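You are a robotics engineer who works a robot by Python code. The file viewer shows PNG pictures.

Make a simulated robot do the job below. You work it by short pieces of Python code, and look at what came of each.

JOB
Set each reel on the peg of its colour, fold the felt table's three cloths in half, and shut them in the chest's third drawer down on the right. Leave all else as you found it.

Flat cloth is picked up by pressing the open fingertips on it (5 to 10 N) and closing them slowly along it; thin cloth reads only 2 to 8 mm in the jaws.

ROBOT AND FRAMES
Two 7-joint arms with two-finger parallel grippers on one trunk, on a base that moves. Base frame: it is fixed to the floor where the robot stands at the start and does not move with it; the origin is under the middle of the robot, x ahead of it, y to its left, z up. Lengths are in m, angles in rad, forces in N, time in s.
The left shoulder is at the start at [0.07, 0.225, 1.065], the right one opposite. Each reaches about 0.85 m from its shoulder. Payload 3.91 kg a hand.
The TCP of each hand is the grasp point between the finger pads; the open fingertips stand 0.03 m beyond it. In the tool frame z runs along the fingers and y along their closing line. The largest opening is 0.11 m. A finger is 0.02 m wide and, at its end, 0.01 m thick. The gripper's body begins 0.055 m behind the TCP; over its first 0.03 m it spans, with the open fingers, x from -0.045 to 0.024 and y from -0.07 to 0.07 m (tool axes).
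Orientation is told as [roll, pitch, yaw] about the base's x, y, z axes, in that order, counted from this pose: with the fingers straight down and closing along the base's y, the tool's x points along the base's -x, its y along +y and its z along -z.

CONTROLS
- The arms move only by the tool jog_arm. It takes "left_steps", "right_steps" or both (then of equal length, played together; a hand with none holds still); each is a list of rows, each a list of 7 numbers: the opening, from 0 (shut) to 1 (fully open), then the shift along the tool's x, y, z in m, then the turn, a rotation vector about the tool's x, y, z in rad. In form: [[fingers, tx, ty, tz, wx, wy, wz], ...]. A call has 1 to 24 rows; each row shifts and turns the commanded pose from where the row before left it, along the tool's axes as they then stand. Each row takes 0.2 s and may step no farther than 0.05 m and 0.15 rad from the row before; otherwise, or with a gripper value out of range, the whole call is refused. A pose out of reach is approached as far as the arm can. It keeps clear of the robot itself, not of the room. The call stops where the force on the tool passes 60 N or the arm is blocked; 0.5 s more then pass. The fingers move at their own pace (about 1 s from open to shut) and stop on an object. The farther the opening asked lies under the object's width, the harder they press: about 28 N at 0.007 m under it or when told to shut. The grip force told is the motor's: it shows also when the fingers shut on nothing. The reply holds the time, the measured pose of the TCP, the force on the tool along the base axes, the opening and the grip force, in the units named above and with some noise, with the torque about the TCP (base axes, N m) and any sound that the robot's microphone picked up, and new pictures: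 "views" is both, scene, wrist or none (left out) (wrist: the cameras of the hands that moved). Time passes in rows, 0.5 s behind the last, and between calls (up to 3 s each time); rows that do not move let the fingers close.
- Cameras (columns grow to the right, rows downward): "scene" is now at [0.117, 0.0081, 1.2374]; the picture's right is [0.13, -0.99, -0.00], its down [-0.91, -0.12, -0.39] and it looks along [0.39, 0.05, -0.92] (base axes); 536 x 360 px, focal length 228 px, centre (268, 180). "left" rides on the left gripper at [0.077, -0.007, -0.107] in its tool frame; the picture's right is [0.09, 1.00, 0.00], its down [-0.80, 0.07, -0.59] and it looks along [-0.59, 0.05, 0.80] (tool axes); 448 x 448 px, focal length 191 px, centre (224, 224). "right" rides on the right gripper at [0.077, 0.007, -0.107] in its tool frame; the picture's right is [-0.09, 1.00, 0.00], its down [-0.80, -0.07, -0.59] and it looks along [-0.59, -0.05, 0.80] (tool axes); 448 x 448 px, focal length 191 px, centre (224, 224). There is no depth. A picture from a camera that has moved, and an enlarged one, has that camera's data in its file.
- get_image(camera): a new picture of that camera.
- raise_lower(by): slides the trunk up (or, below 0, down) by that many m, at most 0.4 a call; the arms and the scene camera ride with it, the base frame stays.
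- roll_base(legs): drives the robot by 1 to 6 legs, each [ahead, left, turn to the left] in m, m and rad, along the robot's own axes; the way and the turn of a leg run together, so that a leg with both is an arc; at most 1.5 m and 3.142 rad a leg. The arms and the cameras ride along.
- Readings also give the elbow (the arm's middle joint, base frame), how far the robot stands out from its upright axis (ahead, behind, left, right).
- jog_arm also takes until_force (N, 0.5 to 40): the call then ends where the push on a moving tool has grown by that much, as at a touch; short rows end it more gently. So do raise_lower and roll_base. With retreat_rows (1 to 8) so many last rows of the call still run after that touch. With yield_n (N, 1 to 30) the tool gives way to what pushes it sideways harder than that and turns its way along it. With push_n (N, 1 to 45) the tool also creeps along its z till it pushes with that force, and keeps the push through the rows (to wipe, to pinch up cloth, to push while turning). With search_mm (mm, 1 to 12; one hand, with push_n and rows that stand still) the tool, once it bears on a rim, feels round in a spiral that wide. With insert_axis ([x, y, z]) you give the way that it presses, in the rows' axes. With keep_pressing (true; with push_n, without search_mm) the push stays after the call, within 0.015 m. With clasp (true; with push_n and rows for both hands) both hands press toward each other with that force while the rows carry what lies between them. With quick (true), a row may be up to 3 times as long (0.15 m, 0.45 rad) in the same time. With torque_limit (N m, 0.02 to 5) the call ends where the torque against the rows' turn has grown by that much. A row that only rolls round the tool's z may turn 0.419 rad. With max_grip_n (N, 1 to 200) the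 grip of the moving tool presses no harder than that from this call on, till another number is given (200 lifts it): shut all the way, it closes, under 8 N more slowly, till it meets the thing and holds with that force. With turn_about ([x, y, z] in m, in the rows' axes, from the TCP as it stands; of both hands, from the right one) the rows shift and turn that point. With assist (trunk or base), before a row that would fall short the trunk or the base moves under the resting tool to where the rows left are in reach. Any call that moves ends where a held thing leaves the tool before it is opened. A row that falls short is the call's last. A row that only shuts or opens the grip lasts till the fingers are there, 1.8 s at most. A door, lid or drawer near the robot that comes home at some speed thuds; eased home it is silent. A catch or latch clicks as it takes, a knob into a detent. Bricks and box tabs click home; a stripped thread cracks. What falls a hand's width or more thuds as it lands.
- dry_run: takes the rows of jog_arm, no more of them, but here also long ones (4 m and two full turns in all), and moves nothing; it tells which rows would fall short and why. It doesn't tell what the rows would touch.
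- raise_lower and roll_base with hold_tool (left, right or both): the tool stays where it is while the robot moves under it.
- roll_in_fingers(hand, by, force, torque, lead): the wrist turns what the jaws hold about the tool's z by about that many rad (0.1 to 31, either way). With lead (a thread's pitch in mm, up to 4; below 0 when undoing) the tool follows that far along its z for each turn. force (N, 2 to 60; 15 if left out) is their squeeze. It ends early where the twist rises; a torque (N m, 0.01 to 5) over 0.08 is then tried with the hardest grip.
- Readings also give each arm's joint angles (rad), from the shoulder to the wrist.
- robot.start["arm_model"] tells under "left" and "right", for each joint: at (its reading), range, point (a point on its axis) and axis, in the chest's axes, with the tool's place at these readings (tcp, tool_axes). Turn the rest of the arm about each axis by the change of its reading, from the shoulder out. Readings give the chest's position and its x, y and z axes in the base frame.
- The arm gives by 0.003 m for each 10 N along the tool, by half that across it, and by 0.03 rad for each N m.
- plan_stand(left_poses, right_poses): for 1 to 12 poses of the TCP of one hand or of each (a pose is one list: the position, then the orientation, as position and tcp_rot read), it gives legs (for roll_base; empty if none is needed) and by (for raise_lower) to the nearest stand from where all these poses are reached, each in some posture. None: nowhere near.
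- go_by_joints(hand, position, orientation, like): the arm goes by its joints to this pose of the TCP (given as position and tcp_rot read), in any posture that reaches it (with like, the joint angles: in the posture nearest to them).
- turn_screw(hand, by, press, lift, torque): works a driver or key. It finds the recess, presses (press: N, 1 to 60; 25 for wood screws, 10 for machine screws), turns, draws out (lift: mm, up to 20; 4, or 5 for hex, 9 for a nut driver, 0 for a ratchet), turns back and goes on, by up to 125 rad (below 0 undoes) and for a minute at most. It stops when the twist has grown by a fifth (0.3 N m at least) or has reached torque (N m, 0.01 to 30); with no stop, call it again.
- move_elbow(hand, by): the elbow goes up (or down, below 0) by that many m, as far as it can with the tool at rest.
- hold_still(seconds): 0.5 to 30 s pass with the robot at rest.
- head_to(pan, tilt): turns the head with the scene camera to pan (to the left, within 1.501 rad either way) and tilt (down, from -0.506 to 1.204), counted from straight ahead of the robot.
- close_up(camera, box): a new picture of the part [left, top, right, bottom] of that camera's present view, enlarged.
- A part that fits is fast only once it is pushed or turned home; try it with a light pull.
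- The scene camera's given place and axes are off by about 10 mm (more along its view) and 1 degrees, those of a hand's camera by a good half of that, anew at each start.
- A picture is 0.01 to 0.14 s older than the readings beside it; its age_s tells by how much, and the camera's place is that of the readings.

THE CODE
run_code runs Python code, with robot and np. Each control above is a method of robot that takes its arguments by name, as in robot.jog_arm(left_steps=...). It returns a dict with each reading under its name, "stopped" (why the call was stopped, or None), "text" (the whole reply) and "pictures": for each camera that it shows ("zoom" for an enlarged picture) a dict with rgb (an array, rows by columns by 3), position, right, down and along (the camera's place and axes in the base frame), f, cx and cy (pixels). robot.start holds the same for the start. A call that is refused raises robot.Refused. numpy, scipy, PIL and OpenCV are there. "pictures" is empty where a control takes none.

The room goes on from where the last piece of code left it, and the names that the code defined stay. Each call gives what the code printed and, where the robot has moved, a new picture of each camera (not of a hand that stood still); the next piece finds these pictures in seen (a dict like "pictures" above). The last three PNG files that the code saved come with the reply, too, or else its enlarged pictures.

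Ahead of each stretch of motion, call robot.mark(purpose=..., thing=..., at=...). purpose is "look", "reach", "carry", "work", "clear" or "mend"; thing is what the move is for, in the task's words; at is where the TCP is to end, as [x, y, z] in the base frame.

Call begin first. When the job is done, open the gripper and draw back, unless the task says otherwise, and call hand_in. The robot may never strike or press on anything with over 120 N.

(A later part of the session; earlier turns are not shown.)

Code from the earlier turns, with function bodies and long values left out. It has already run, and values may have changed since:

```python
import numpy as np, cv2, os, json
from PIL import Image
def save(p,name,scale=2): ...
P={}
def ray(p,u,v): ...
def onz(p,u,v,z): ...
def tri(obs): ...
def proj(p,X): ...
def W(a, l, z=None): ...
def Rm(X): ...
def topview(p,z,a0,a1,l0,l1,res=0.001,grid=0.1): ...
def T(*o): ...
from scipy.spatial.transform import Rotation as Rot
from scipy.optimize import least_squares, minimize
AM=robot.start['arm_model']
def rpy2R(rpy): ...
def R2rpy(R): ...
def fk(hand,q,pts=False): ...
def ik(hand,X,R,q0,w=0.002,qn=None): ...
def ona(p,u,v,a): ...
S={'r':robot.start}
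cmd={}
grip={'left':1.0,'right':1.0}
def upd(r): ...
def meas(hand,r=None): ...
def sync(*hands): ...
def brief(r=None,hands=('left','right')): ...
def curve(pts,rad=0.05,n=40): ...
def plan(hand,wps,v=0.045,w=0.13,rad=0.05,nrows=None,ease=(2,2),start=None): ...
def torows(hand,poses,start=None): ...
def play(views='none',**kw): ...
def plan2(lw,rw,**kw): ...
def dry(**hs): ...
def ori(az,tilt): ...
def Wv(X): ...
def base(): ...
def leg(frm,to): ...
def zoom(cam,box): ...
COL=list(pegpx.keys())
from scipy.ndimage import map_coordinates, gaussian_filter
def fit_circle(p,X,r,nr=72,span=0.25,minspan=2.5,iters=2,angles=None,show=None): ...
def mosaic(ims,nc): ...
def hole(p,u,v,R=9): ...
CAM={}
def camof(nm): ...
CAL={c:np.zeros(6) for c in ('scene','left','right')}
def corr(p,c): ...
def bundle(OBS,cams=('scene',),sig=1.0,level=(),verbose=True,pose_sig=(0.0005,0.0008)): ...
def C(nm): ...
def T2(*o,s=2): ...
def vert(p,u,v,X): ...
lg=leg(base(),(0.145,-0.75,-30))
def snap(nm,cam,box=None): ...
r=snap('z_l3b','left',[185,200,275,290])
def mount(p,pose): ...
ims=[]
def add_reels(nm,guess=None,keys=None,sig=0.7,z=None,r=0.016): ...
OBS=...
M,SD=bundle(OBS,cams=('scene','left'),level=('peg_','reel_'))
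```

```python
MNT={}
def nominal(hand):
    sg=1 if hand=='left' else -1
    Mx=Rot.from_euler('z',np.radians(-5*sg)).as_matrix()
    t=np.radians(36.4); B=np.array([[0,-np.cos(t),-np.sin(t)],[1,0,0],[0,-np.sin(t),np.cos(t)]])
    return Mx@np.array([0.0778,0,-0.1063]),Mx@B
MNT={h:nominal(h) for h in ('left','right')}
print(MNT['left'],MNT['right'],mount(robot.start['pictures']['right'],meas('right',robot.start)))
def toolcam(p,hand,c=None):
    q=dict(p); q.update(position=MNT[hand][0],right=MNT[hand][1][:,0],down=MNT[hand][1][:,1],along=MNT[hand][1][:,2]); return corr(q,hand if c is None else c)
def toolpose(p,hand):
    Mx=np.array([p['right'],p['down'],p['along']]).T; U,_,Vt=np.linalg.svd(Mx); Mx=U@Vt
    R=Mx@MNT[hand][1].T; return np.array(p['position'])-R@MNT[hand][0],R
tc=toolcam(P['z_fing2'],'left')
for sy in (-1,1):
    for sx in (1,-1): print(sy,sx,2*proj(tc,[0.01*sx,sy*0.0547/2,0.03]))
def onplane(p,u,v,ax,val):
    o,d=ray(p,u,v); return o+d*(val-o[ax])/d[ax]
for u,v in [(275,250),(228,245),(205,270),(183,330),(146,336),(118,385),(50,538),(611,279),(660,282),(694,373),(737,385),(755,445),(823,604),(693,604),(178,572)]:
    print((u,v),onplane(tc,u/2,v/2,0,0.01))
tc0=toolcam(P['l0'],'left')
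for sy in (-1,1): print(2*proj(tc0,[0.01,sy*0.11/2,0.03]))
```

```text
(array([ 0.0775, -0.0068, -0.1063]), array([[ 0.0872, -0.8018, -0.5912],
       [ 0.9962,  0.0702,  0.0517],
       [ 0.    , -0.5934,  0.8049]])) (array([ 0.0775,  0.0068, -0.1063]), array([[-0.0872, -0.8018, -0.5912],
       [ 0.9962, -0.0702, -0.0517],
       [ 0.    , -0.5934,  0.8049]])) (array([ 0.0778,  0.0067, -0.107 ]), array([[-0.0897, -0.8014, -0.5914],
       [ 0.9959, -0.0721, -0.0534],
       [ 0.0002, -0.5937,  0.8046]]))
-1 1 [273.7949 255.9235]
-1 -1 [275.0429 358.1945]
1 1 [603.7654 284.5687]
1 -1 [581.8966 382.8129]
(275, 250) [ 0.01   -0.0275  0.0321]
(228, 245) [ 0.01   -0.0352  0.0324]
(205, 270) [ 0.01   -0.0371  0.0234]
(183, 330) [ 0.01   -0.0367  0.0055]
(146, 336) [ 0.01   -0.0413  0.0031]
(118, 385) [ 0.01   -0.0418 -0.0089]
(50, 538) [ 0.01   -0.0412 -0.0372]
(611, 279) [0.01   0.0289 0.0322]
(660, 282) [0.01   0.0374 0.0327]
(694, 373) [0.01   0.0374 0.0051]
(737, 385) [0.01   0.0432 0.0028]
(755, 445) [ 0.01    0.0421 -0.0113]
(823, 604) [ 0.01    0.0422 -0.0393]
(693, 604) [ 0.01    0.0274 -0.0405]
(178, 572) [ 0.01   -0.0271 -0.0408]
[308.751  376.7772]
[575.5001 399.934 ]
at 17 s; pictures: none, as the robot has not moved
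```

```python
TOBS=[('left','z_fing2',(0.01,-0.02735,0.03),275/2,250/2,4.),('left','z_fing2',(0.01,0.02735,0.03),611/2,279/2,4.)]
def bundle(OBS,cams=('scene','left'),level=('peg_','reel_'),verbose=True,pose_sig=dict(scene=(0.0003,0.0005),left=(0.0005,0.0015),right=(0.0005,0.0015)),group={}):
    from scipy.sparse import lil_matrix
    names=sorted({o[1] for o in OBS}); pics=sorted({o[0] for o in OBS}); X0={}
    key=lambda pn:tuple(np.round(P[pn]['position'],3))+(camof(pn),)
    poses=sorted({key(pn) for pn in pics}); pj={pn:poses.index(key(pn)) for pn in pics}
    for n in names:
        ob=[(C(o[0]),o[2],o[3]) for o in OBS if o[1]==n]
        if len({pj[o[0]] for o in OBS if o[1]==n})>1: X0[n]=tri(ob)[0]
    names=list(X0); OB=[o for o in OBS if o[1] in X0]
    nC=6*len(cams); nP=6*len(poses); ni={n:i for i,n in enumerate(names)}
    byp={pn:[o for o in OB if o[0]==pn] for pn in pics}; byp={k:v for k,v in byp.items() if v}
    pre_={pn:([ni[o[1]] for o in v],np.array([o[2:4] for o in v]),np.array([[o[4]] for o in v]),np.array(P[pn]['position']),np.array([corr(P[pn],np.zeros(6))[k] for k in ('right','down','along')]).T) for pn,v in byp.items()}
    psig=np.array([[pose_sig[k[3]][0]]*3+[pose_sig[k[3]][1]]*3 for k in poses])
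    def f(x,full=False):
        Cc=dict(CAL); Cc.update({c:x[6*i:6*i+6] for i,c in enumerate(cams)}); X=x[nC+nP:].reshape(-1,3); D=x[nC:nC+nP].reshape(-1,6); out=[]; rr={}
        for pn,(ix,uv,sg,o,Mx) in pre_.items():
            c=Cc[camof(pn)]+D[pj[pn]]; Q=(X[ix]-o-Mx@c[:3])@(Mx@cv2.Rodrigues(c[3:])[0]); p=P[pn]
            e=Q[:,:2]/Q[:,2:]*p['f']+[p['cx'],p['cy']]-uv; rr[pn]=e; out.append((e/sg).ravel())
        for h,pn,Xt,u,v,sg in TOBS:
            if h in cams:
                e=proj(toolcam(P[pn],h,Cc[h]),Xt)-[u,v]; out.append(e/sg); rr['tool '+pn+str(Xt[1])]=e[None]
        if full: return rr
        for i,c in enumerate(cams): out.append(x[6*i:6*i+6]/(np.r_[[0.008]*3,[0.015]*3] if c=='scene' else np.r_[[0.005]*3,[0.009]*3]))
        out.append((D/psig).ravel())
        for pre in level:
            z=np.array([X[ni[n],2] for n in names if n.startswith(pre)])
            if len(z)>1: out.append((z-z.mean())/0.0003)
        return np.concatenate(out)
    x0=np.r_[np.concatenate([CAL[c] for c in cams]),np.zeros(nP),np.concatenate([X0[n] for n in names])]
    s=least_squares(f,x0,loss='soft_l1',f_scale=2.0,x_scale=1e-3,max_nfev=30)
    for i,c in enumerate(cams): CAL[c]=s.x[6*i:6*i+6].copy()
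    sd=np.sqrt(np.diag(np.linalg.pinv(s.jac.T@s.jac)))
    for i,c in enumerate(cams): print(c,CAL[c],'sd',sd[6*i:6*i+6])
    if verbose:
        for pn,e in f(s.x,True).items():
            if verbose==2 or camof(pn)!='scene' or pn.startswith('tool'): print(' ',pn,len(e),'rms',np.round(np.sqrt((e**2).mean()),2),'max',np.round(np.abs(e).max(),1),np.round(s.x[nC+6*pj[pn]:nC+6*pj[pn]+6]*1000,1) if pn in pj else e)
    X=s.x[nC+nP:].reshape(-1,3)
    return {n:X[i] for i,n in enumerate(names)},{n:sd[nC+nP+3*i:nC+nP+3*i+3] for i,n in enumerate(names)}
M,SD=bundle(OBS); print(Rm(M['reel_pink']),SD['reel_pink'])
G=np.array([-0.003,0,0.007]); TILT=30; OPEN=0.046
def finger_pts(w):
    pts=[]
    for z in np.arange(-0.04,0.0301,0.002):
        th=0.01 if z>0.004 else 0.015
        for x in (-0.01,-0.005,0,0.005,0.01):
            for y in (w/2,w/2+th): pts+=[(x,y,z),(x,-y,z)]
    return np.array(pts)
def clearance(top,az,tilt,others,w=OPEN):
    R=ori(az,tilt); Q=(finger_pts(w)-G)@R.T+top; d=1
    for o in others:
        dh=np.linalg.norm(Q[:,:2]-o[:2],axis=1)-0.016; dz=Q[:,2]-o[2]
        d=min(d,np.min(np.hypot(np.maximum(dh,0),np.maximum(dz,0))+np.minimum(np.maximum(dh,dz),0)))
    return d
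def shoulder(hand):
    r=S['r']; return np.array(r['chest position'])+np.array(r['chest axes']).T@np.array(AM[hand]['point'][1])
sh=Rm(shoulder('left')); print('shoulder',sh)
order=['pink','green','purple','teal','brown','red','yellow','orange','black','blue']
azs=np.arange(-60,41,10); print('az   ',azs)
for i,k in enumerate(order):
    X=Rm(M['reel_'+k]); Y=Rm(M['peg_'+k])
    print(k.ljust(7),'rad az %.0f'%np.degrees(np.arctan2(*(X-sh)[[1,0]])),'peg az %.0f'%np.degrees(np.arctan2(*(Y-sh)[[1,0]])),np.array([int(1000*min(0.05,clearance(M['reel_'+k],az,TILT,[M['reel_'+j] for j in order[i+1:]]))) for az in azs]))
```

```text
scene [ 0.0003  0.0055 -0.0031  0.0019 -0.0003  0.0054] sd [0.0007 0.0016 0.0016 0.0007 0.001  0.0011]
left [ 0.0003 -0.0019 -0.0071 -0.0055  0.0096 -0.0077] sd [0.0011 0.0012 0.0016 0.0036 0.0033 0.0023]
  z_fing2 4 rms 0.32 max 0.6 [ 0.1 -0.  -0.   0.   0.3  0. ]
  z_l3 6 rms 0.3 max 0.8 [-0.  -0.1 -0.1 -0.1  0.  -0.2]
  z_l3b 2 rms 0.09 max 0.1 [-0.  -0.1 -0.1 -0.1  0.  -0.2]
  tool z_fing2-0.02735 1 rms 0.86 max 1.1 [[1.0519 0.5978]]
  tool z_fing20.02735 1 rms 1.69 max 2.3 [[-2.3274  0.5547]]
[ 0.7872 -0.6303  0.8462] [0.0008 0.0008 0.0019]
shoulder [ 0.3172 -0.5922  1.3646]
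az    [-60 -50 -40 -30 -20 -10   0  10  20  30  40]
pink    rad az -5 peg az 24 [13  9  3  0  0  1  3  0 -2 -2  0]
green   rad az -11 peg az 21 [ 3  2  5  9 15 18 17 19 18 17 15]
purple  rad az -9 peg az 29 [ 4  9 13 18 23 20 15 10  6  0 -2]
teal    rad az -9 peg az 14 [38 37 35 34 33 35 38 43 48 50 50]
brown   rad az -17 peg az 18 [27 22 18 13  8  4  4  6  6  3  1]
red     rad az -26 peg az 37 [ 7  9  7  6  8 12 10  8  8 10 14]
yellow  rad az -33 peg az 27 [ 8  9 13 17 23 27 32 31 26 22 17]
orange  rad az -21 peg az 32 [29 33 35 31 26 21 16 13 12 13 13]
black   rad az -29 peg az 12 [ 7  9 11 12 10 10 13 18 24 28 32]
blue    rad az -23 peg az 34 [50 50 50 50 50 50 50 50 50 50 50]
at 17 s; pictures: none, as the robot has not moved
```

```python
def tcp_for(top,R,g=None): return np.array(top)-R@(G if g is None else g)
R=ori(0,30); X=tcp_for(W(0.72,-0.632,0.93),R)
robot.mark(purpose='reach',thing='pink reel',at=list(X))
pl=plan('left',[(X,R,0.0415/0.11)]); print(dry(left=pl))
r=play(left=pl); brief(hands=('left',))
snap('l4','left')
r=upd(robot.raise_lower(by=-0.18,hold_tool='left')); brief(); sync()
snap('l5','left'); save(P['l5'],'a.png',2)
```

```text
every row is in reach
t 19.6 stopped: None base [-0.0865, -0.7647, -0.823] chest z 1.3644
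  left room [ 0.7129 -0.6321  0.9355] rpy [0.0, -0.527, -0.297] F [0.3, -0.8, 0.4] w 0.0427 g 0.1 err [-1.   0.2  0.9] [-0.001 -0.003 -0.   ]
     q [-0.271, -0.014, 0.307, 1.972, 0.147, -1.19, 0.094] elbow [ 0.264  -0.5592  1.07  ]
  > left joints allow a turn about the tool's z of: [5.236, -0.524]
t 22.1 stopped: None base [-0.0865, -0.7647, -0.823] chest z 1.2291
  left room [ 0.7129 -0.6316  0.9356] rpy [0.0, -0.527, -0.297] F [-0.3, 0.3, -1.3] w 0.0427 g 0.1 err [-0.8  0.7  1. ] [-0.001 -0.003 -0.   ]
     q [-0.161, 0.091, 0.314, 2.241, 0.159, -1.602, 0.106] elbow [ 0.3089 -0.5487  0.932 ]
  right room [ 0.2795 -1.1534  0.7657] rpy [0.0, 0.004, -0.822] F [0.4, -2.4, 0.0] w 0.1099 g 0.0 err [   0.3    0.7 -134.5] [-0.002  0.001  0.   ]
     q [-0.414, -0.106, 0.222, 2.075, -0.073, -1.653, -0.173] elbow [ 0.0165 -0.9057  0.948 ]
  > left hand out of reach, approached as far as the arm can: row 1
at 22 s; pictures: scene, right, left, a.png
```

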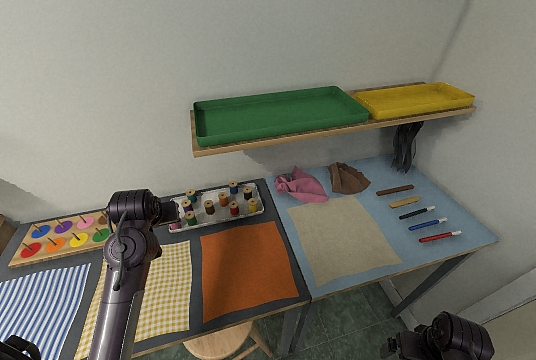

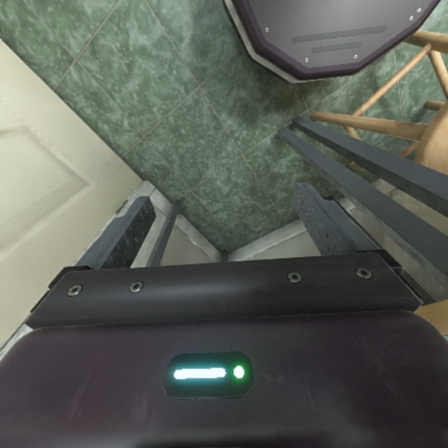

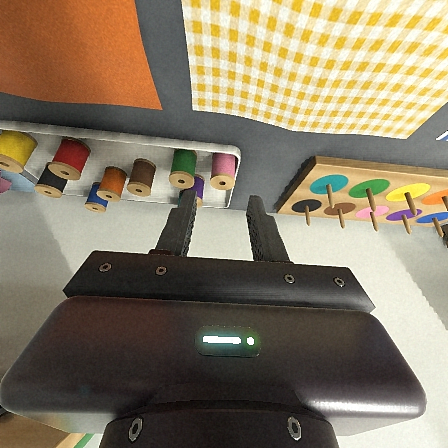

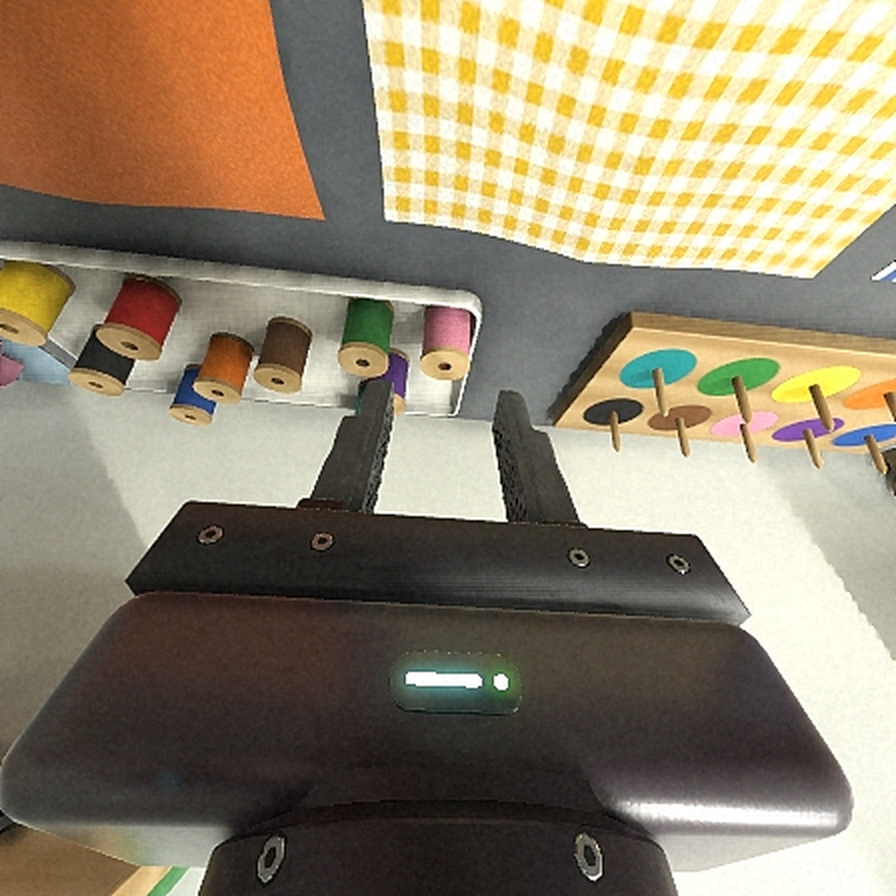

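```python
def add_pegs(nm,keys,sig=0.7):
    p=C(nm)
    for k in keys:
        f=fit_circle(p,M['peg_'+k],0.0258,span=0.2,iters=3)
        if f is None: print(nm,k,'none'); continue
        print(nm,k,f[0],f[0]-proj(p,M['peg_'+k]),np.round(f[1:3],5),len(f[3]))
        if f[2]<0.5: OBS.append((nm,'peg_'+k,*f[0],sig))
snap('z_l5a','left',[110,110,250,250]); snap('z_l5b','left',[280,120,448,288]); snap('z_l5c','left',[0,110,130,240])
ims=[]
for nm in ('z_l5a','z_l5b','z_l5c'):
    im=P[nm]['rgb'].copy()
    for k in M:
        u,v=proj(C(nm),M[k]); cv2.drawMarker(im,(int(u),int(v)),(255,255,255),cv2.MARKER_CROSS,9,1)
    ims.append(im)
save(mosaic(ims,3),'a.png',1)
add_reels('z_l5a',keys=['pink','green','brown']); add_reels('z_l5c',keys=['red','black','orange','blue']); add_pegs('z_l5b',['teal','green','yellow','black','brown','pink','purple'])
```

```text
z_l5a pink [359.4949 234.7757] [0.0043 0.0436] (array([359.7963, 234.6854]), array([0.016 , 0.0294]))
z_l5a green [228.6188 229.0005] [0.0042 0.03  ] (array([228.7753, 228.8924]), array([0.016 , 0.0447]))
z_l5a brown [ 92.1068 258.4818] [0.0043 0.0471] (array([ 92.1319, 258.3079]), array([0.016 , 0.0362]))
z_l5c red [222.8736 216.607 ] [0.0043 0.0188] (array([222.7508, 216.6071]), array([0.016 , 0.0523]))
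z_l5c black [165.6141 284.2919] [0.0043 0.0154] (array([165.5606, 284.1538]), array([0.016 , 0.0799]))
z_l5c orange [374.7757 298.1389] [0.0043 0.0234] (array([374.5772, 298.1683]), array([0.0159, 0.0691]))
z_l5c blue [327.9698 340.0189] [0.0043 0.0203] (array([327.7808, 340.052 ]), array([0.0158, 0.0217]))
z_l5b teal [128.9158 174.1324] [0.1792 0.0728] [0.026  0.1089] 72
z_l5b green [235.2098 184.6981] [0.3717 0.0001] [0.026  0.0759] 71
z_l5b yellow [338.4292 194.9441] [ 0.4671 -0.0126] [0.0258 0.1053] 71
z_l5b black [ 70.03   230.4533] [ 0.2098 -0.1394] [0.0259 0.0611] 72
z_l5b brown [158.3534 238.5122] [ 0.2344 -0.1593] [0.026  0.0119] 69
z_l5b pink [244.5656 246.3169] [ 0.3282 -0.1809] [0.0257 0.1248] 65
z_l5b purple [328.7013 253.9942] [ 0.5799 -0.2283] [0.0259 0.1449] 70
at 22 s; pictures: a.png
```

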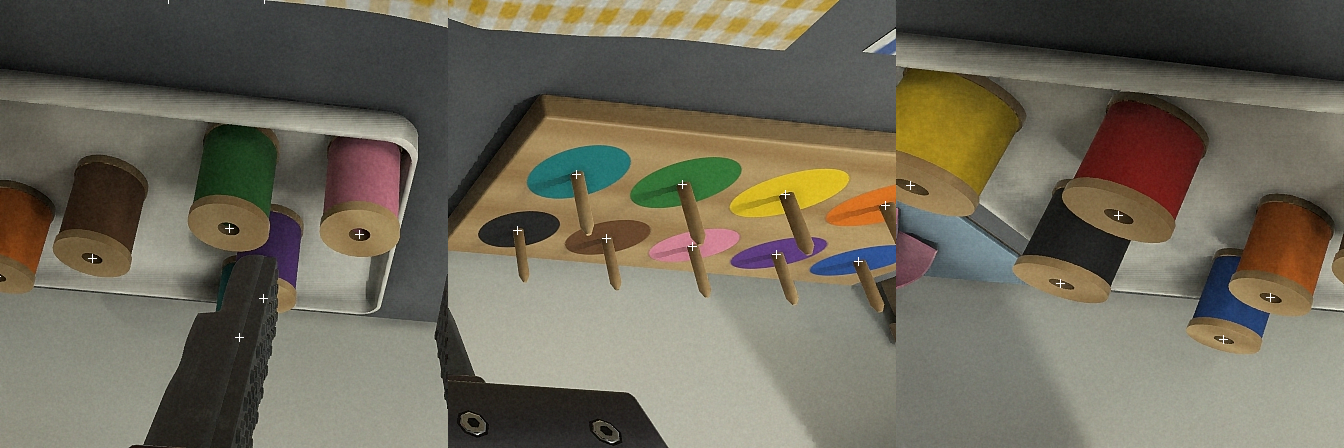

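```python
M,SD=bundle(OBS)
for k in COL: print(k,Rm(M['peg_'+k]),Rm(M['reel_'+k]),SD['reel_'+k])
R=ori(0,30); Xg=tcp_for(M['reel_pink'],R); Xp=Xg-R[:,2]*0.04
robot.mark(purpose='reach',thing='pink reel',at=list(Xg))
r=play(left=plan('left',[(Xp,R,0.0415/0.11)],v=0.03)); brief(hands=('left',))
snap('z_l6','left',[150,120,300,270])
tp=toolpose(P['z_l6'],'left'); print('cam-derived err',(tp[0]-cmd['left'][0])*1000,Rot.from_matrix(tp[1]@cmd['left'][1].T).as_rotvec())
add_reels('z_l6',keys=['pink'])
im=P['z_l6']['rgb'].copy()
for k in M:
    u,v=proj(C('z_l6'),M[k]); cv2.drawMarker(im,(int(u),int(v)),(255,255,255),cv2.MARKER_CROSS,9,1)
save(im,'a.png',2); print(proj(C('z_l6'),M['reel_pink']))
```

```text
scene [ 0.0003  0.0052 -0.0034  0.0018 -0.0004  0.0054] sd [0.0007 0.0012 0.0012 0.0007 0.001  0.0011]
left [ 0.0007 -0.0022 -0.0073 -0.0069  0.0084 -0.0073] sd [0.0007 0.001  0.001  0.0022 0.0019 0.0014]
  z_fing2 4 rms 0.32 max 0.6 [ 0.1 -0.   0.   0.1  0.5 -0. ]
  z_l3 6 rms 0.29 max 0.8 [-0.  -0.  -0.1 -0.   0.1 -0.2]
  z_l3b 2 rms 0.07 max 0.1 [-0.  -0.  -0.1 -0.   0.1 -0.2]
  z_l5a 3 rms 0.09 max 0.2 [ 0.  -0.   0.  -0.1 -0.2  0. ]
  z_l5b 7 rms 0.05 max 0.1 [ 0.  -0.   0.  -0.1 -0.2  0. ]
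  z_l5c 4 rms 0.07 max 0.1 [ 0.  -0.   0.  -0.1 -0.2  0. ]
  tool z_fing2-0.02735 1 rms 0.63 max 0.7 [[0.5291 0.7176]]
  tool z_fing20.02735 1 rms 2.15 max 3.0 [[-2.9868  0.5567]]
blue [ 0.883  -0.2137  0.8148] [ 0.8955 -0.8429  0.8464] [0.0011 0.0009 0.0013]
purple [ 0.8824 -0.2777  0.8148] [ 0.8468 -0.6726  0.8464] [0.0009 0.0008 0.0013]
pink [ 0.8818 -0.3417  0.8148] [ 0.7872 -0.6304  0.8465] [0.0008 0.0007 0.0013]
brown [ 0.8813 -0.4057  0.8148] [ 0.8232 -0.746   0.8465] [0.0009 0.0008 0.0013]
black [ 0.8807 -0.4697  0.8148] [ 0.851  -0.8881  0.8464] [0.0011 0.0009 0.0013]
red [ 0.8149 -0.2131  0.8148] [ 0.7955 -0.8279  0.8465] [0.001  0.0008 0.0013]
orange [ 0.8143 -0.2771  0.8148] [ 0.8475 -0.7982  0.8465] [0.001  0.0008 0.0013]
yellow [ 0.8137 -0.3411  0.8148] [ 0.7888 -0.8928  0.8465] [0.0011 0.0009 0.0013]
green [ 0.8132 -0.4051  0.8148] [ 0.7914 -0.6825  0.8465] [0.0009 0.0007 0.0013]
teal [ 0.8126 -0.469   0.8148] [ 0.8948 -0.6887  0.8464] [0.0009 0.0008 0.0013]
t 23.5 stopped: None base [-0.0865, -0.7647, -0.823] chest z 1.2293
  left room [ 0.7616 -0.6303  0.8857] rpy [0.0, -0.522, -0.297] F [0.4, 0.7, 0.8] w 0.0427 g 0.1 err [ 0.4 -0.1 -0. ] [ 0.     0.002 -0.   ]
     q [-0.059, 0.068, 0.349, 2.002, 0.138, -1.454, 0.059] elbow [ 0.3309 -0.5691  0.93  ]
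  > left joints allow a turn about the tool's z of: [5.236, -3.142]
cam-derived err [-0.2519 -0.5066  0.0193] [-0.0004  0.0013 -0.0004]
z_l6 pink [215.9328 231.9879] [0.0043 0.0117] (array([216.0644, 231.875 ]), array([0.016 , 0.1958]))
[215.649  231.1547]
at 23 s; pictures: scene, left, a.png
```

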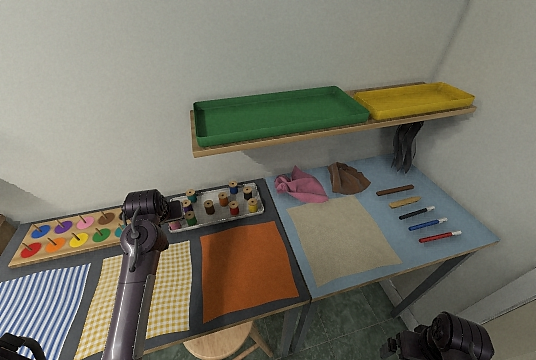

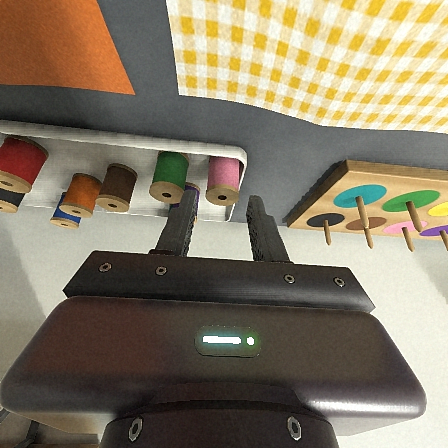

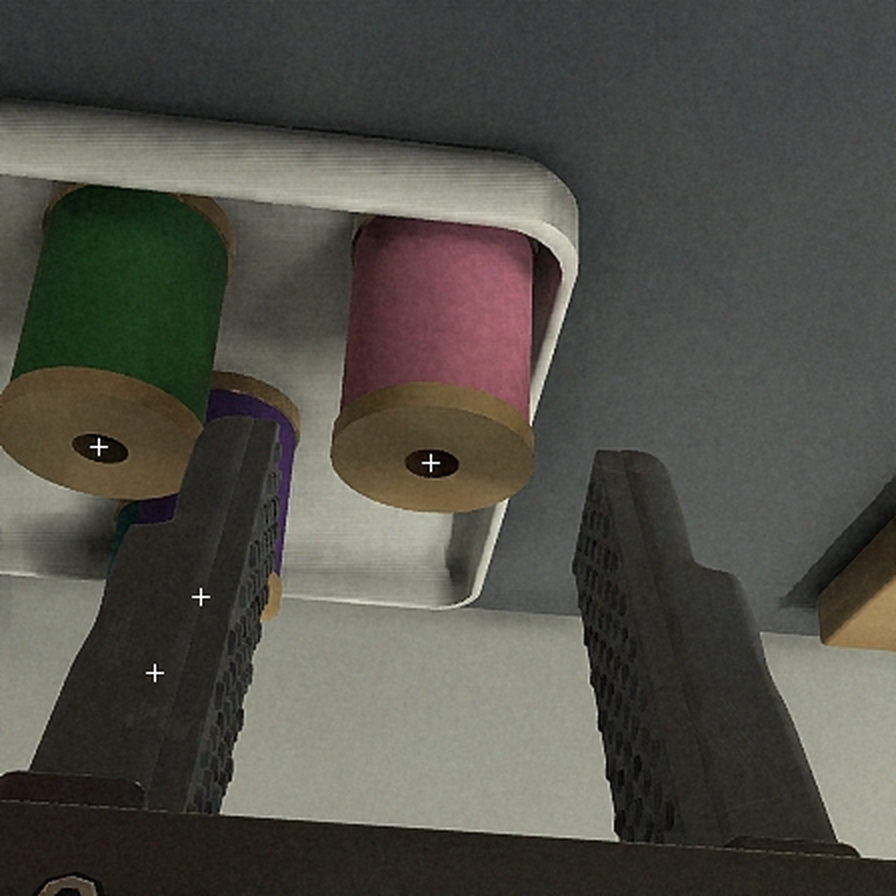

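```python
pl=plan('left',[(Xg,R,None)],v=0.015,ease=(1,2))
pl+=[(Xg,R,0.22)]
r=play(left=pl); brief(hands=('left',))
snap('z_l7','left',[165,140,285,260]); save(P['z_l7'],'a.png',2)
```

```text
t 25.7 stopped: None base [-0.0865, -0.7647, -0.823] chest z 1.2293
  left room [ 0.7812 -0.6305  0.8509] rpy [0.0, -0.518, -0.297] F [0.8, -0.1, 0.8] w 0.0305 g 27.7 err [ 0.  -0.1 -0.2] [ 0.002  0.005 -0.   ]
     q [-0.023, 0.056, 0.365, 1.871, 0.124, -1.354, 0.049] elbow [ 0.3395 -0.5769  0.93  ]
  > left joints allow a turn about the tool's z of: [5.236, -1.745]
at 26 s; pictures: scene, left, a.png
```

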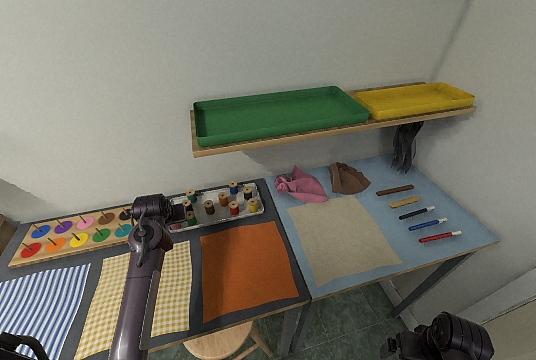

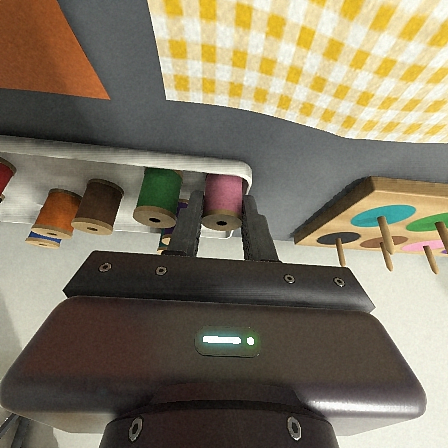

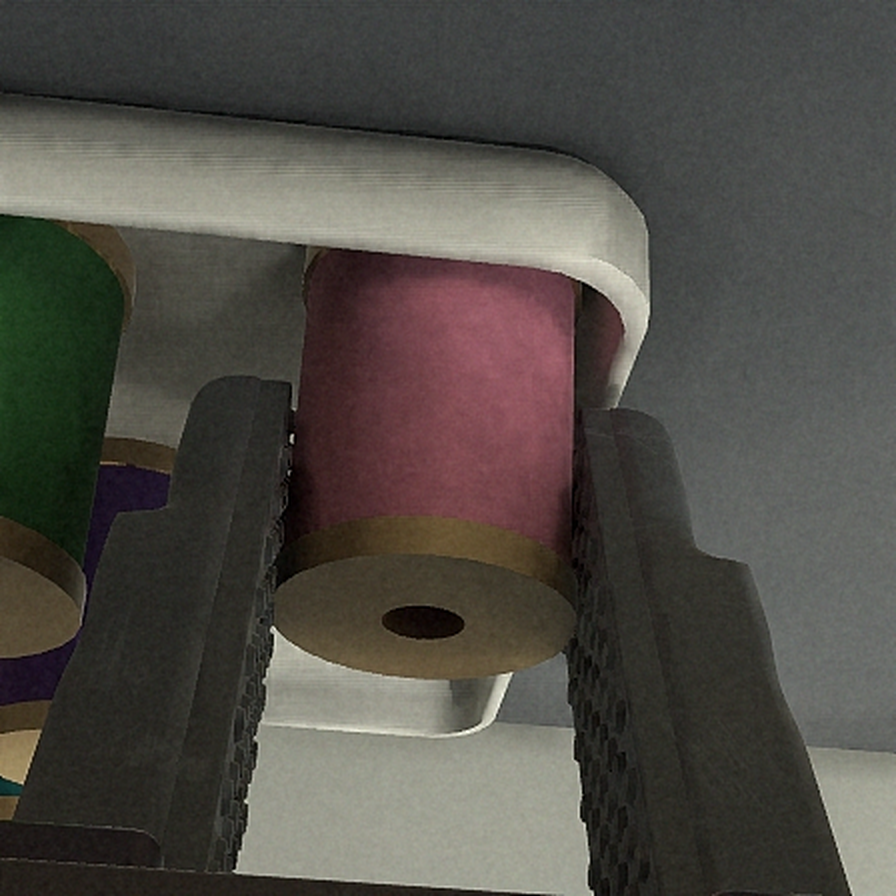

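```python
RH=0.0427; PH=0.039
def up(d): return np.array([0,0,d])
def above(k,gap=0.010): return M['peg_'+k]+up(PH+gap+RH)
R2=ori(20,30); top=M['reel_pink']; Xa=tcp_for(above('pink'),R2)
robot.mark(purpose='carry',thing='pink reel',at=list(tcp_for(M['peg_pink']+up(RH),R2)))
pl=plan('left',[(Xg+up(0.075),R,None),(Xa+up(0.018),R2,None),(Xa,R2,None)],rad=[0.04,0.018],v=0.04)
print(len(pl),dry(left=pl))
r=play(left=pl); brief(hands=('left',))
snap('z_l8','left',[150,95,300,245]); save(P['z_l8'],'a.png',2)
```

```text
12 every row is in reach
t 28.9 stopped: None base [-0.0865, -0.7647, -0.823] chest z 1.2293
  left room [ 0.8768 -0.3437  0.9096] rpy [-0.002, -0.517, 0.052] F [0.6, -1.7, -0.1] w 0.0305 g 27.7 err [ 0.7 -0.1 -1.4] [-0.002  0.006 -0.001]
     q [0.37, 0.393, 0.916, 1.368, 0.054, -1.379, -0.171] elbow [ 0.4763 -0.5351  0.981 ]
  > left joints allow a turn about the tool's z of: [6.283, -6.109]
at 29 s; pictures: scene, left, a.png
```

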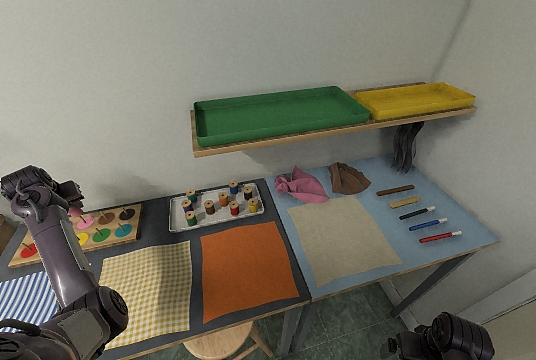

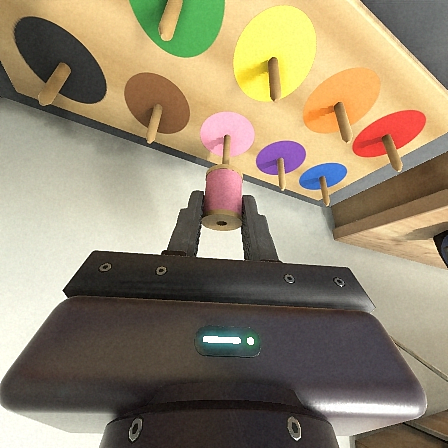

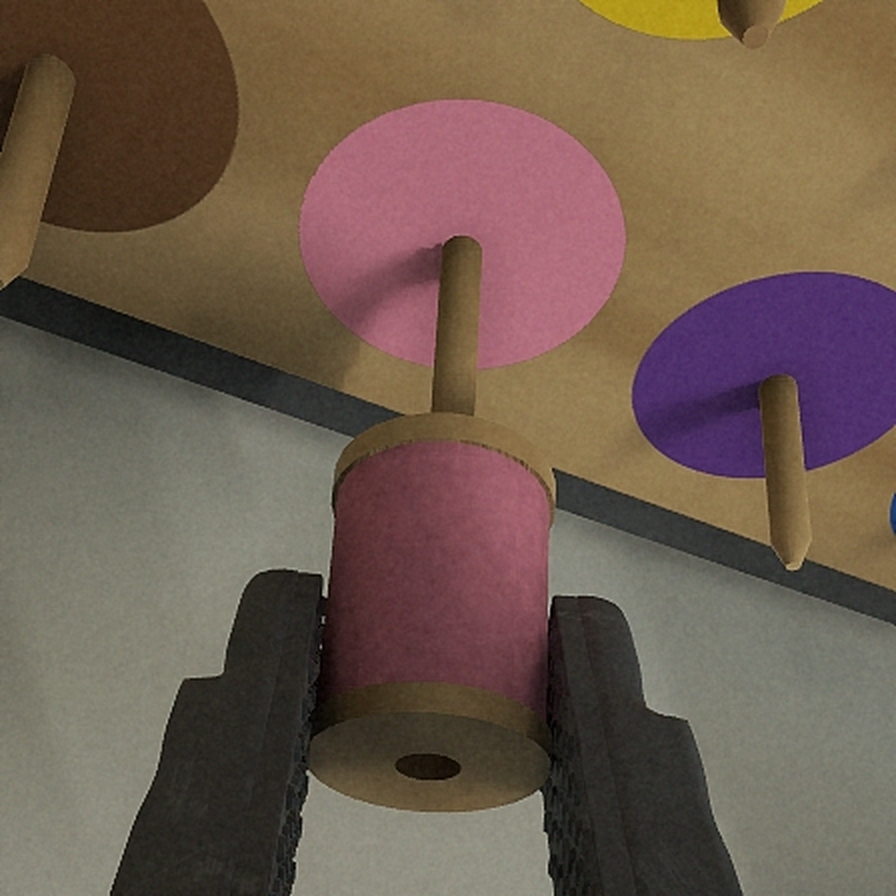

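```python
def projn(p,X):
    Q=X-p['position']; z=Q@p['along']; return np.c_[p['cx']+p['f']*(Q@p['right'])/z,p['cy']+p['f']*(Q@p['down'])/z]
def fit_model(p,model,x0,prior,spans=(7,3,2),thr=0.5):
    """model(x)->(pts3d, pts3d a little further along the edge)"""
    img=gaussian_filter(p['rgb'].astype(float),(0.7,0.7,0)); x=np.array(x0,float); H,Wd=img.shape[:2]
    for L in spans:
        A,B=model(x); e=projn(p,A); t=projn(p,B)-e; t/=np.linalg.norm(t,axis=1)[:,None]; n=np.c_[t[:,1],-t[:,0]]
        ss=np.arange(-L-1,L+1.01,0.25); q=e[:,None]+ss[None,:,None]*n[:,None]
        v=np.stack([map_coordinates(img[...,j],[q[...,1]-.5,q[...,0]-.5],order=1,mode='nearest') for j in range(3)],-1)
        g=gaussian_filter(np.linalg.norm(np.gradient(v,axis=1),axis=2),(0,1.5)); j=np.argmax(g*np.exp(-0.5*(ss/(1.5*L))**2),1); ar=np.arange(len(e))
        ok=(j>1)&(j<len(ss)-2)&(g[ar,j]>thr)&(e.min(1)>3)&(e[:,0]<Wd-3)&(e[:,1]<H-3)
        E=q[ar,j]
        def f(x): return np.r_[(np.sum((projn(p,model(x)[0])-E)*n,1))[ok],(x-x0)/prior]
        s=least_squares(f,x,loss='cauchy',f_scale=0.5,x_scale=np.array(prior)); x=s.x
    res=np.abs(s.fun[:ok.sum()])
    return x,np.median(res),np.mean(res<0.7),E[ok]
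def circ(c,ax,r,ang,ref):
    u=ref-ax*(ref@ax); u/=np.linalg.norm(u); v=np.cross(ax,u)
    return c+r*(np.cos(ang)[:,None]*u+np.sin(ang)[:,None]*v),c+r*(np.cos(ang+.01)[:,None]*u+np.sin(ang+.01)[:,None]*v)
def fit_reel(p,top0,RHfree=False):
    ref=top0-p['position']; ref[2]=0; ref/=np.linalg.norm(ref); d=np.radians
    def model(x):
        ax=np.array([x[3],x[4],1.]); ax/=np.linalg.norm(ax); c=x[:3]; h=x[5]
        parts=[circ(c,ax,0.016,d(np.r_[np.arange(-72,73,3),np.arange(115,246,5)]),ref),circ(c,ax,0.00425,d(np.arange(0,360,12)),ref),circ(c-ax*h,ax,0.016,d(np.arange(100,261,3)),ref)]
        return np.vstack([a for a,b in parts]),np.vstack([b for a,b in parts])
    x,res,fr,E=fit_model(p,model,np.r_[top0,0,0,RH],np.array([.01,.01,.01,.1,.1,.005 if RHfree else 1e-5]),spans=(6,3,2))
    ax=np.array([x[3],x[4],1.]); ax/=np.linalg.norm(ax)
    return dict(top=x[:3],ax=ax,bot=x[:3]-ax*x[5],h=x[5],res=res,fr=fr,E=E)
def fit_board(p,keys):
    ang=np.radians(np.arange(0,360,4)); z=np.array([0,0,1.]); ref=np.array([1.,0,0])
    def model(x):
        parts=[circ(M['peg_'+k]+x[:3],z,x[3],ang,ref) for k in keys]
        return np.vstack([a for a,b in parts]),np.vstack([b for a,b in parts])
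    x,res,fr,E=fit_model(p,model,np.r_[0,0,0,0.02595],np.array([.01,.01,.01,2e-5]),spans=(8,3,2))
    return dict(d=x[:3],r=x[3],res=res,fr=fr,E=E)
def overlay(p,*Es,s=2):
    im=np.array(Image.fromarray(p['rgb']).resize((p['rgb'].shape[1]*s,p['rgb'].shape[0]*s),Image.LANCZOS))
    for E in Es:
        for u,v in E: cv2.circle(im,(int(u*s),int(v*s)),1,(0,255,255),-1)
    return im
p=C('z_l8'); X,Rt=toolpose(P['z_l8'],'left')
fr=fit_reel(p,X+Rt@G,True); print({k:v for k,v in fr.items() if k!='E'},'top in tool',Rt.T@(fr['top']-X))
fr=fit_reel(p,X+Rt@G); print({k:v for k,v in fr.items() if k!='E'},'top in tool',Rt.T@(fr['top']-X))
fb=fit_board(p,['pink','brown','purple','yellow']); print({k:v for k,v in fb.items() if k!='E'})
print('bottom - peg (room, mm)',Rm(fr['bot']-(M['peg_pink']+fb['d']))*1000,'top - peg',Rm(fr['top']-(M['peg_pink']+fb['d']))*1000)
print('tip h purple',vert(p,793/2,570/2,M['peg_purple']+fb['d'])-(M['peg_purple']+fb['d'])[2],'yellow',vert(p,756/2,37/2,M['peg_yellow']+fb['d'])-(M['peg_yellow']+fb['d'])[2])
p7=C('z_l7'); X7,R7=toolpose(P['z_l7'],'left'); h=fit_circle(p7,X7+R7@G,0.00425,span=0.45,minspan=6,iters=3); print('at grasp',R7.T@(onz(p7,*h[0],M['reel_pink'][2])-X7))
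save(overlay(p,fr['E'],fb['E']),'a.png',1)
```

```text
{'top': array([ 0.7448, -0.5848,  0.9049]), 'ax': array([0.004 , 0.0004, 1.    ]), 'bot': array([ 0.7446, -0.5848,  0.8606]), 'h': np.float64(0.04424358169939939), 'res': np.float64(0.20157158137883696), 'fr': np.float64(0.9622641509433962)} top in tool [-0.0042  0.0005  0.0077]
{'top': array([ 0.7422, -0.585 ,  0.906 ]), 'ax': array([0.0159, 0.0011, 0.9999]), 'bot': array([ 0.7415, -0.5851,  0.8633]), 'h': np.float64(0.04270056065897833), 'res': np.float64(0.23807584037261206), 'fr': np.float64(0.875)} top in tool [-0.0026  0.0003  0.0054]
{'d': array([ 0.0003,  0.0002, -0.0002]), 'r': np.float64(0.026009758396081786), 'res': np.float64(0.010377247634757662), 'fr': np.float64(0.9523809523809523)}
bottom - peg (room, mm) [-1.8568 -1.3522 48.7094] top - peg [-1.2212 -1.1099 91.4045]
tip h purple 0.039421004500761136 yellow 0.03896998633905546
at grasp [-0.0039  0.0005  0.0072]
at 29 s; pictures: a.png
```

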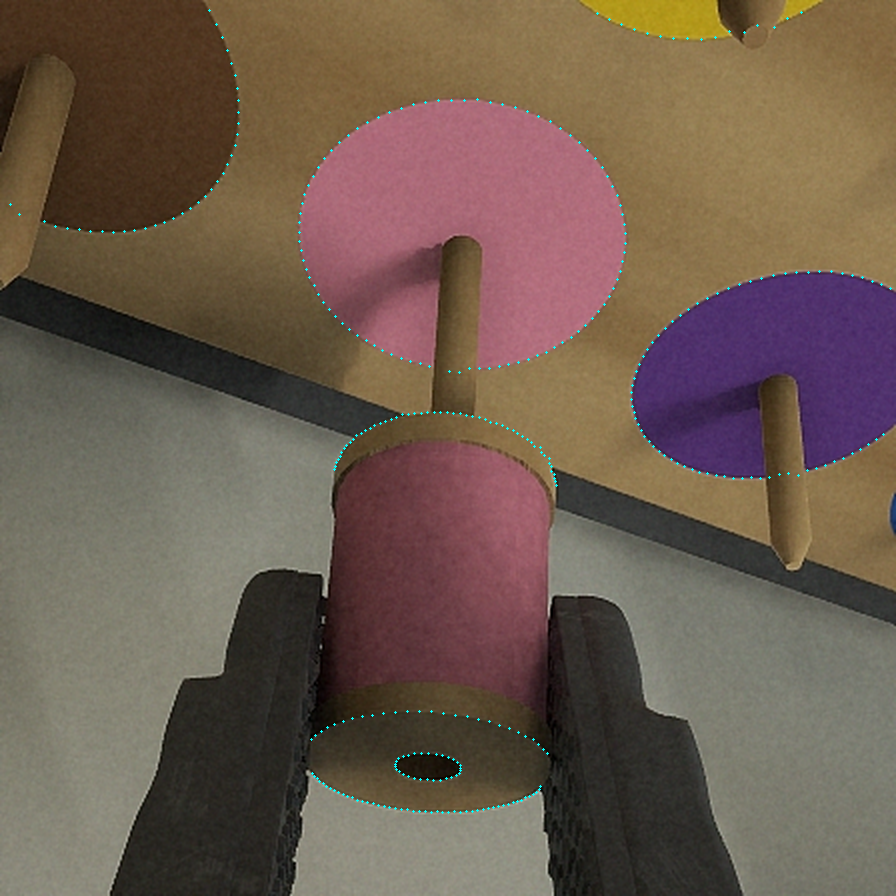

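```python
RH=0.044
fr=fit_reel(p,X+Rt@G); print({k:v for k,v in fr.items() if k!='E'},'top in tool',Rt.T@(fr['top']-X))
off=fr['bot']-(M['peg_pink']+fb['d']); print('bottom - peg',Rm(off)*1000)
X0=cmd['left'][0]; X1=X0-np.r_[off[:2],0]; drop=off[2]
pl=[(X1-up(0.002),R2,0.22)]+[(X1-up(z),R2,0.22) for z in np.arange(0.007,drop-0.003,0.005)]+[(X1-up(drop-0.0008),R2,0.22)]
r=play(left=pl,until_force=6); brief(hands=('left',))
snap('z_l9','left',[150,95,300,245]); save(P['z_l9'],'a.png',2)
```

```text
{'top': array([ 0.7444, -0.5848,  0.905 ]), 'ax': array([0.0058, 0.0004, 1.    ]), 'bot': array([ 0.7441, -0.5848,  0.861 ]), 'h': np.float64(0.04400012170553548), 'res': np.float64(0.23815883465592885), 'fr': np.float64(0.9620253164556962)} top in tool [-0.004   0.0005  0.0073]
bottom - peg [ 0.5611 -0.3436 46.4359]
t 31.3 stopped: None base [-0.0865, -0.7647, -0.823] chest z 1.2293
  left room [ 0.8758 -0.3431  0.8643] rpy [-0.002, -0.517, 0.051] F [1.0, -0.4, -1.2] w 0.0305 g 27.6 err [ 0.3  0.2 -1.1] [-0.002  0.007 -0.002]
     q [0.349, 0.361, 0.941, 1.292, 0.044, -1.267, -0.178] elbow [ 0.4692 -0.5394  0.975 ]
  > left joints allow a turn about the tool's z of: [5.061, -5.934]
at 31 s; pictures: scene, left, a.png
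```

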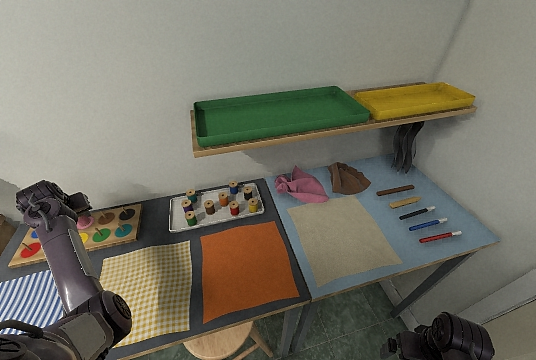

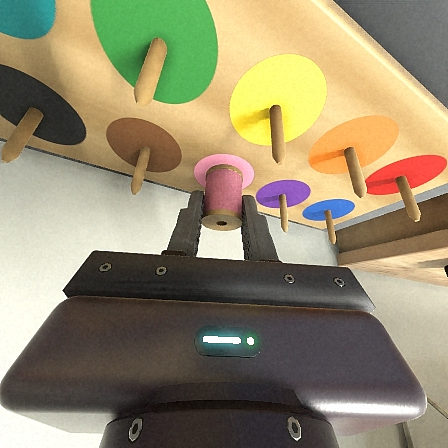

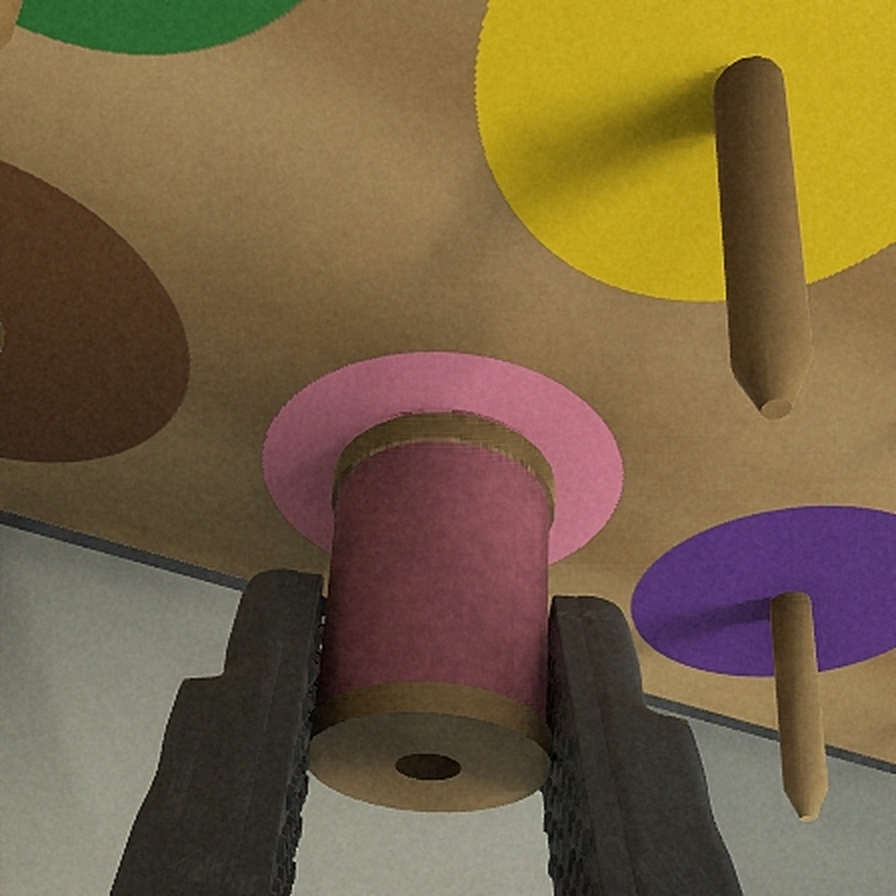

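```python
def boxdist(X,lo,hi): return np.linalg.norm(np.maximum(np.maximum(np.array(lo)-X,X-np.array(hi)),0))
def segdist(X,A,B):
    A=np.array(A);B=np.array(B); t=np.clip((X-A)@(B-A)/((B-A)@(B-A)),0,1); return np.linalg.norm(X-A-t*(B-A))
def shelf_clear(pl):
    d=1; shl=shoulder('left')
    for X,R,g in pl:
        w=X-0.19*R[:,2]; b=shl-w; b[2]=0; b/=np.linalg.norm(b)
        for c,rad in ((w,0.045),(w+0.075*b,0.05),(X-0.13*R[:,2],0.042),(X-0.07*R[:,2]-0.02*R[:,0]+0.05*R[:,1],0.03),(X-0.07*R[:,2]-0.02*R[:,0]-0.05*R[:,1],0.03)):
            c=Rm(c)
            dd=min(boxdist(c,(0.755,-1.7,1.095),(0.96,-0.748,1.16)),boxdist(c,(0.765,-0.125,1.095),(0.96,0.7,1.12)),0.955-c[0],min(segdist(c,(0.955,l,1.0),(0.81,l,1.095)) for l in (-0.80,-0.82,-0.84)))
            d=min(d,dd-rad)
    return round(d,3)
ZS=0.915   # travel height of a reel's top
OP=0.046/0.11; SH=0.22
def pick_plan(k,az,via=(),tilt=30,back=0.045):
    X0,Rc=cmd['left']; R=ori(az,tilt); Xg=tcp_for(M['reel_'+k],R)
    wps=[(X0-Rc[:,2]*0.02+up(0.04),Rc,OP)]
    for v in via: wps.append((tcp_for(W(*v),R),R,OP))
    wps+=[(Xg-R[:,2]*back,R,OP),(Xg,R,OP)]
    g0=grip['left']; grip['left']=OP
    pl=plan('left',wps,rad=[0.025]+[0.04]*len(via)+[0.02],v=0.04,ease=(2,4)); grip['left']=g0
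    return pl,Xg,R
def path_clear(pl,skip=()):
    """least gap of the fingers to reels in the tray and to pegs/reels on the board"""
    fp=finger_pts(0.046); d=1
    things=[(M['reel_'+j],0.016) for j in intray if j not in skip]+[(M['peg_'+j]+up(RH),0.016 if j not in intray else 0.004) for j in COL if j not in skip]
    prev=cmd['left']
    for X,R,g in pl:
        for t in (0.25,0.5,0.75,1):
            Q=fp@R.T+prev[0]+(X-prev[0])*t
            for o,rr in things:
                dh=np.linalg.norm(Q[:,:2]-o[:2],axis=1)-rr; dz=Q[:,2]-o[2]
                d=min(d,np.min(np.hypot(np.maximum(dh,0),np.maximum(dz,0))+np.minimum(np.maximum(dh,dz),0)))
        prev=(X,R)
    return round(d,4)
intray=set(COL)-{'pink'}
def release_and_pick(prev,k,az,via=(),go=True,**kw):
    pl,Xg,R=pick_plan(k,az,via,**kw); t=dry(left=pl); sc=shelf_clear(pl); pc=path_clear(pl)
    print(k,len(pl),'rows;',t,'; shelf gap',sc,'finger gap',pc)
    if not go or 'every row' not in t or sc<0.012 or pc<0.003: print('NOT RUN'); return False
    X0,Rc=cmd['left']
    robot.mark(purpose='clear',thing=prev+' reel',at=list(X0))
    play(left=[(X0,Rc,OP)])
    robot.mark(purpose='reach',thing=k+' reel',at=list(Xg))
    r=play(left=pl+[(Xg,R,SH)]); brief(hands=('left',))
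    return r['stopped'] is None and 0.028<r['left_width']<0.033
ok=release_and_pick('pink','green',-5,via=[(0.755,-0.63,0.91)])
snap('z_tmp','left',[150,95,300,245]); save(P['z_tmp'],'a.png',1.5)
```

```text
green 15 rows; every row is in reach ; shelf gap 0.051 finger gap 0.0065
t 36.9 stopped: None base [-0.0865, -0.7647, -0.823] chest z 1.2294
  left room [ 0.7852 -0.6824  0.8513] rpy [-0.002, -0.524, -0.384] F [-0.4, 0.5, -1.2] w 0.03 g 21.8 err [-0.2 -0.4  0.3] [-0.002  0.    -0.001]
     q [0.01, 0.091, 0.243, 1.834, 0.099, -1.349, 0.115] elbow [ 0.3528 -0.576   0.931 ]
  > left joints allow a turn about the tool's z of: [5.236, -1.92]
at 37 s; pictures: scene, left, a.png
```

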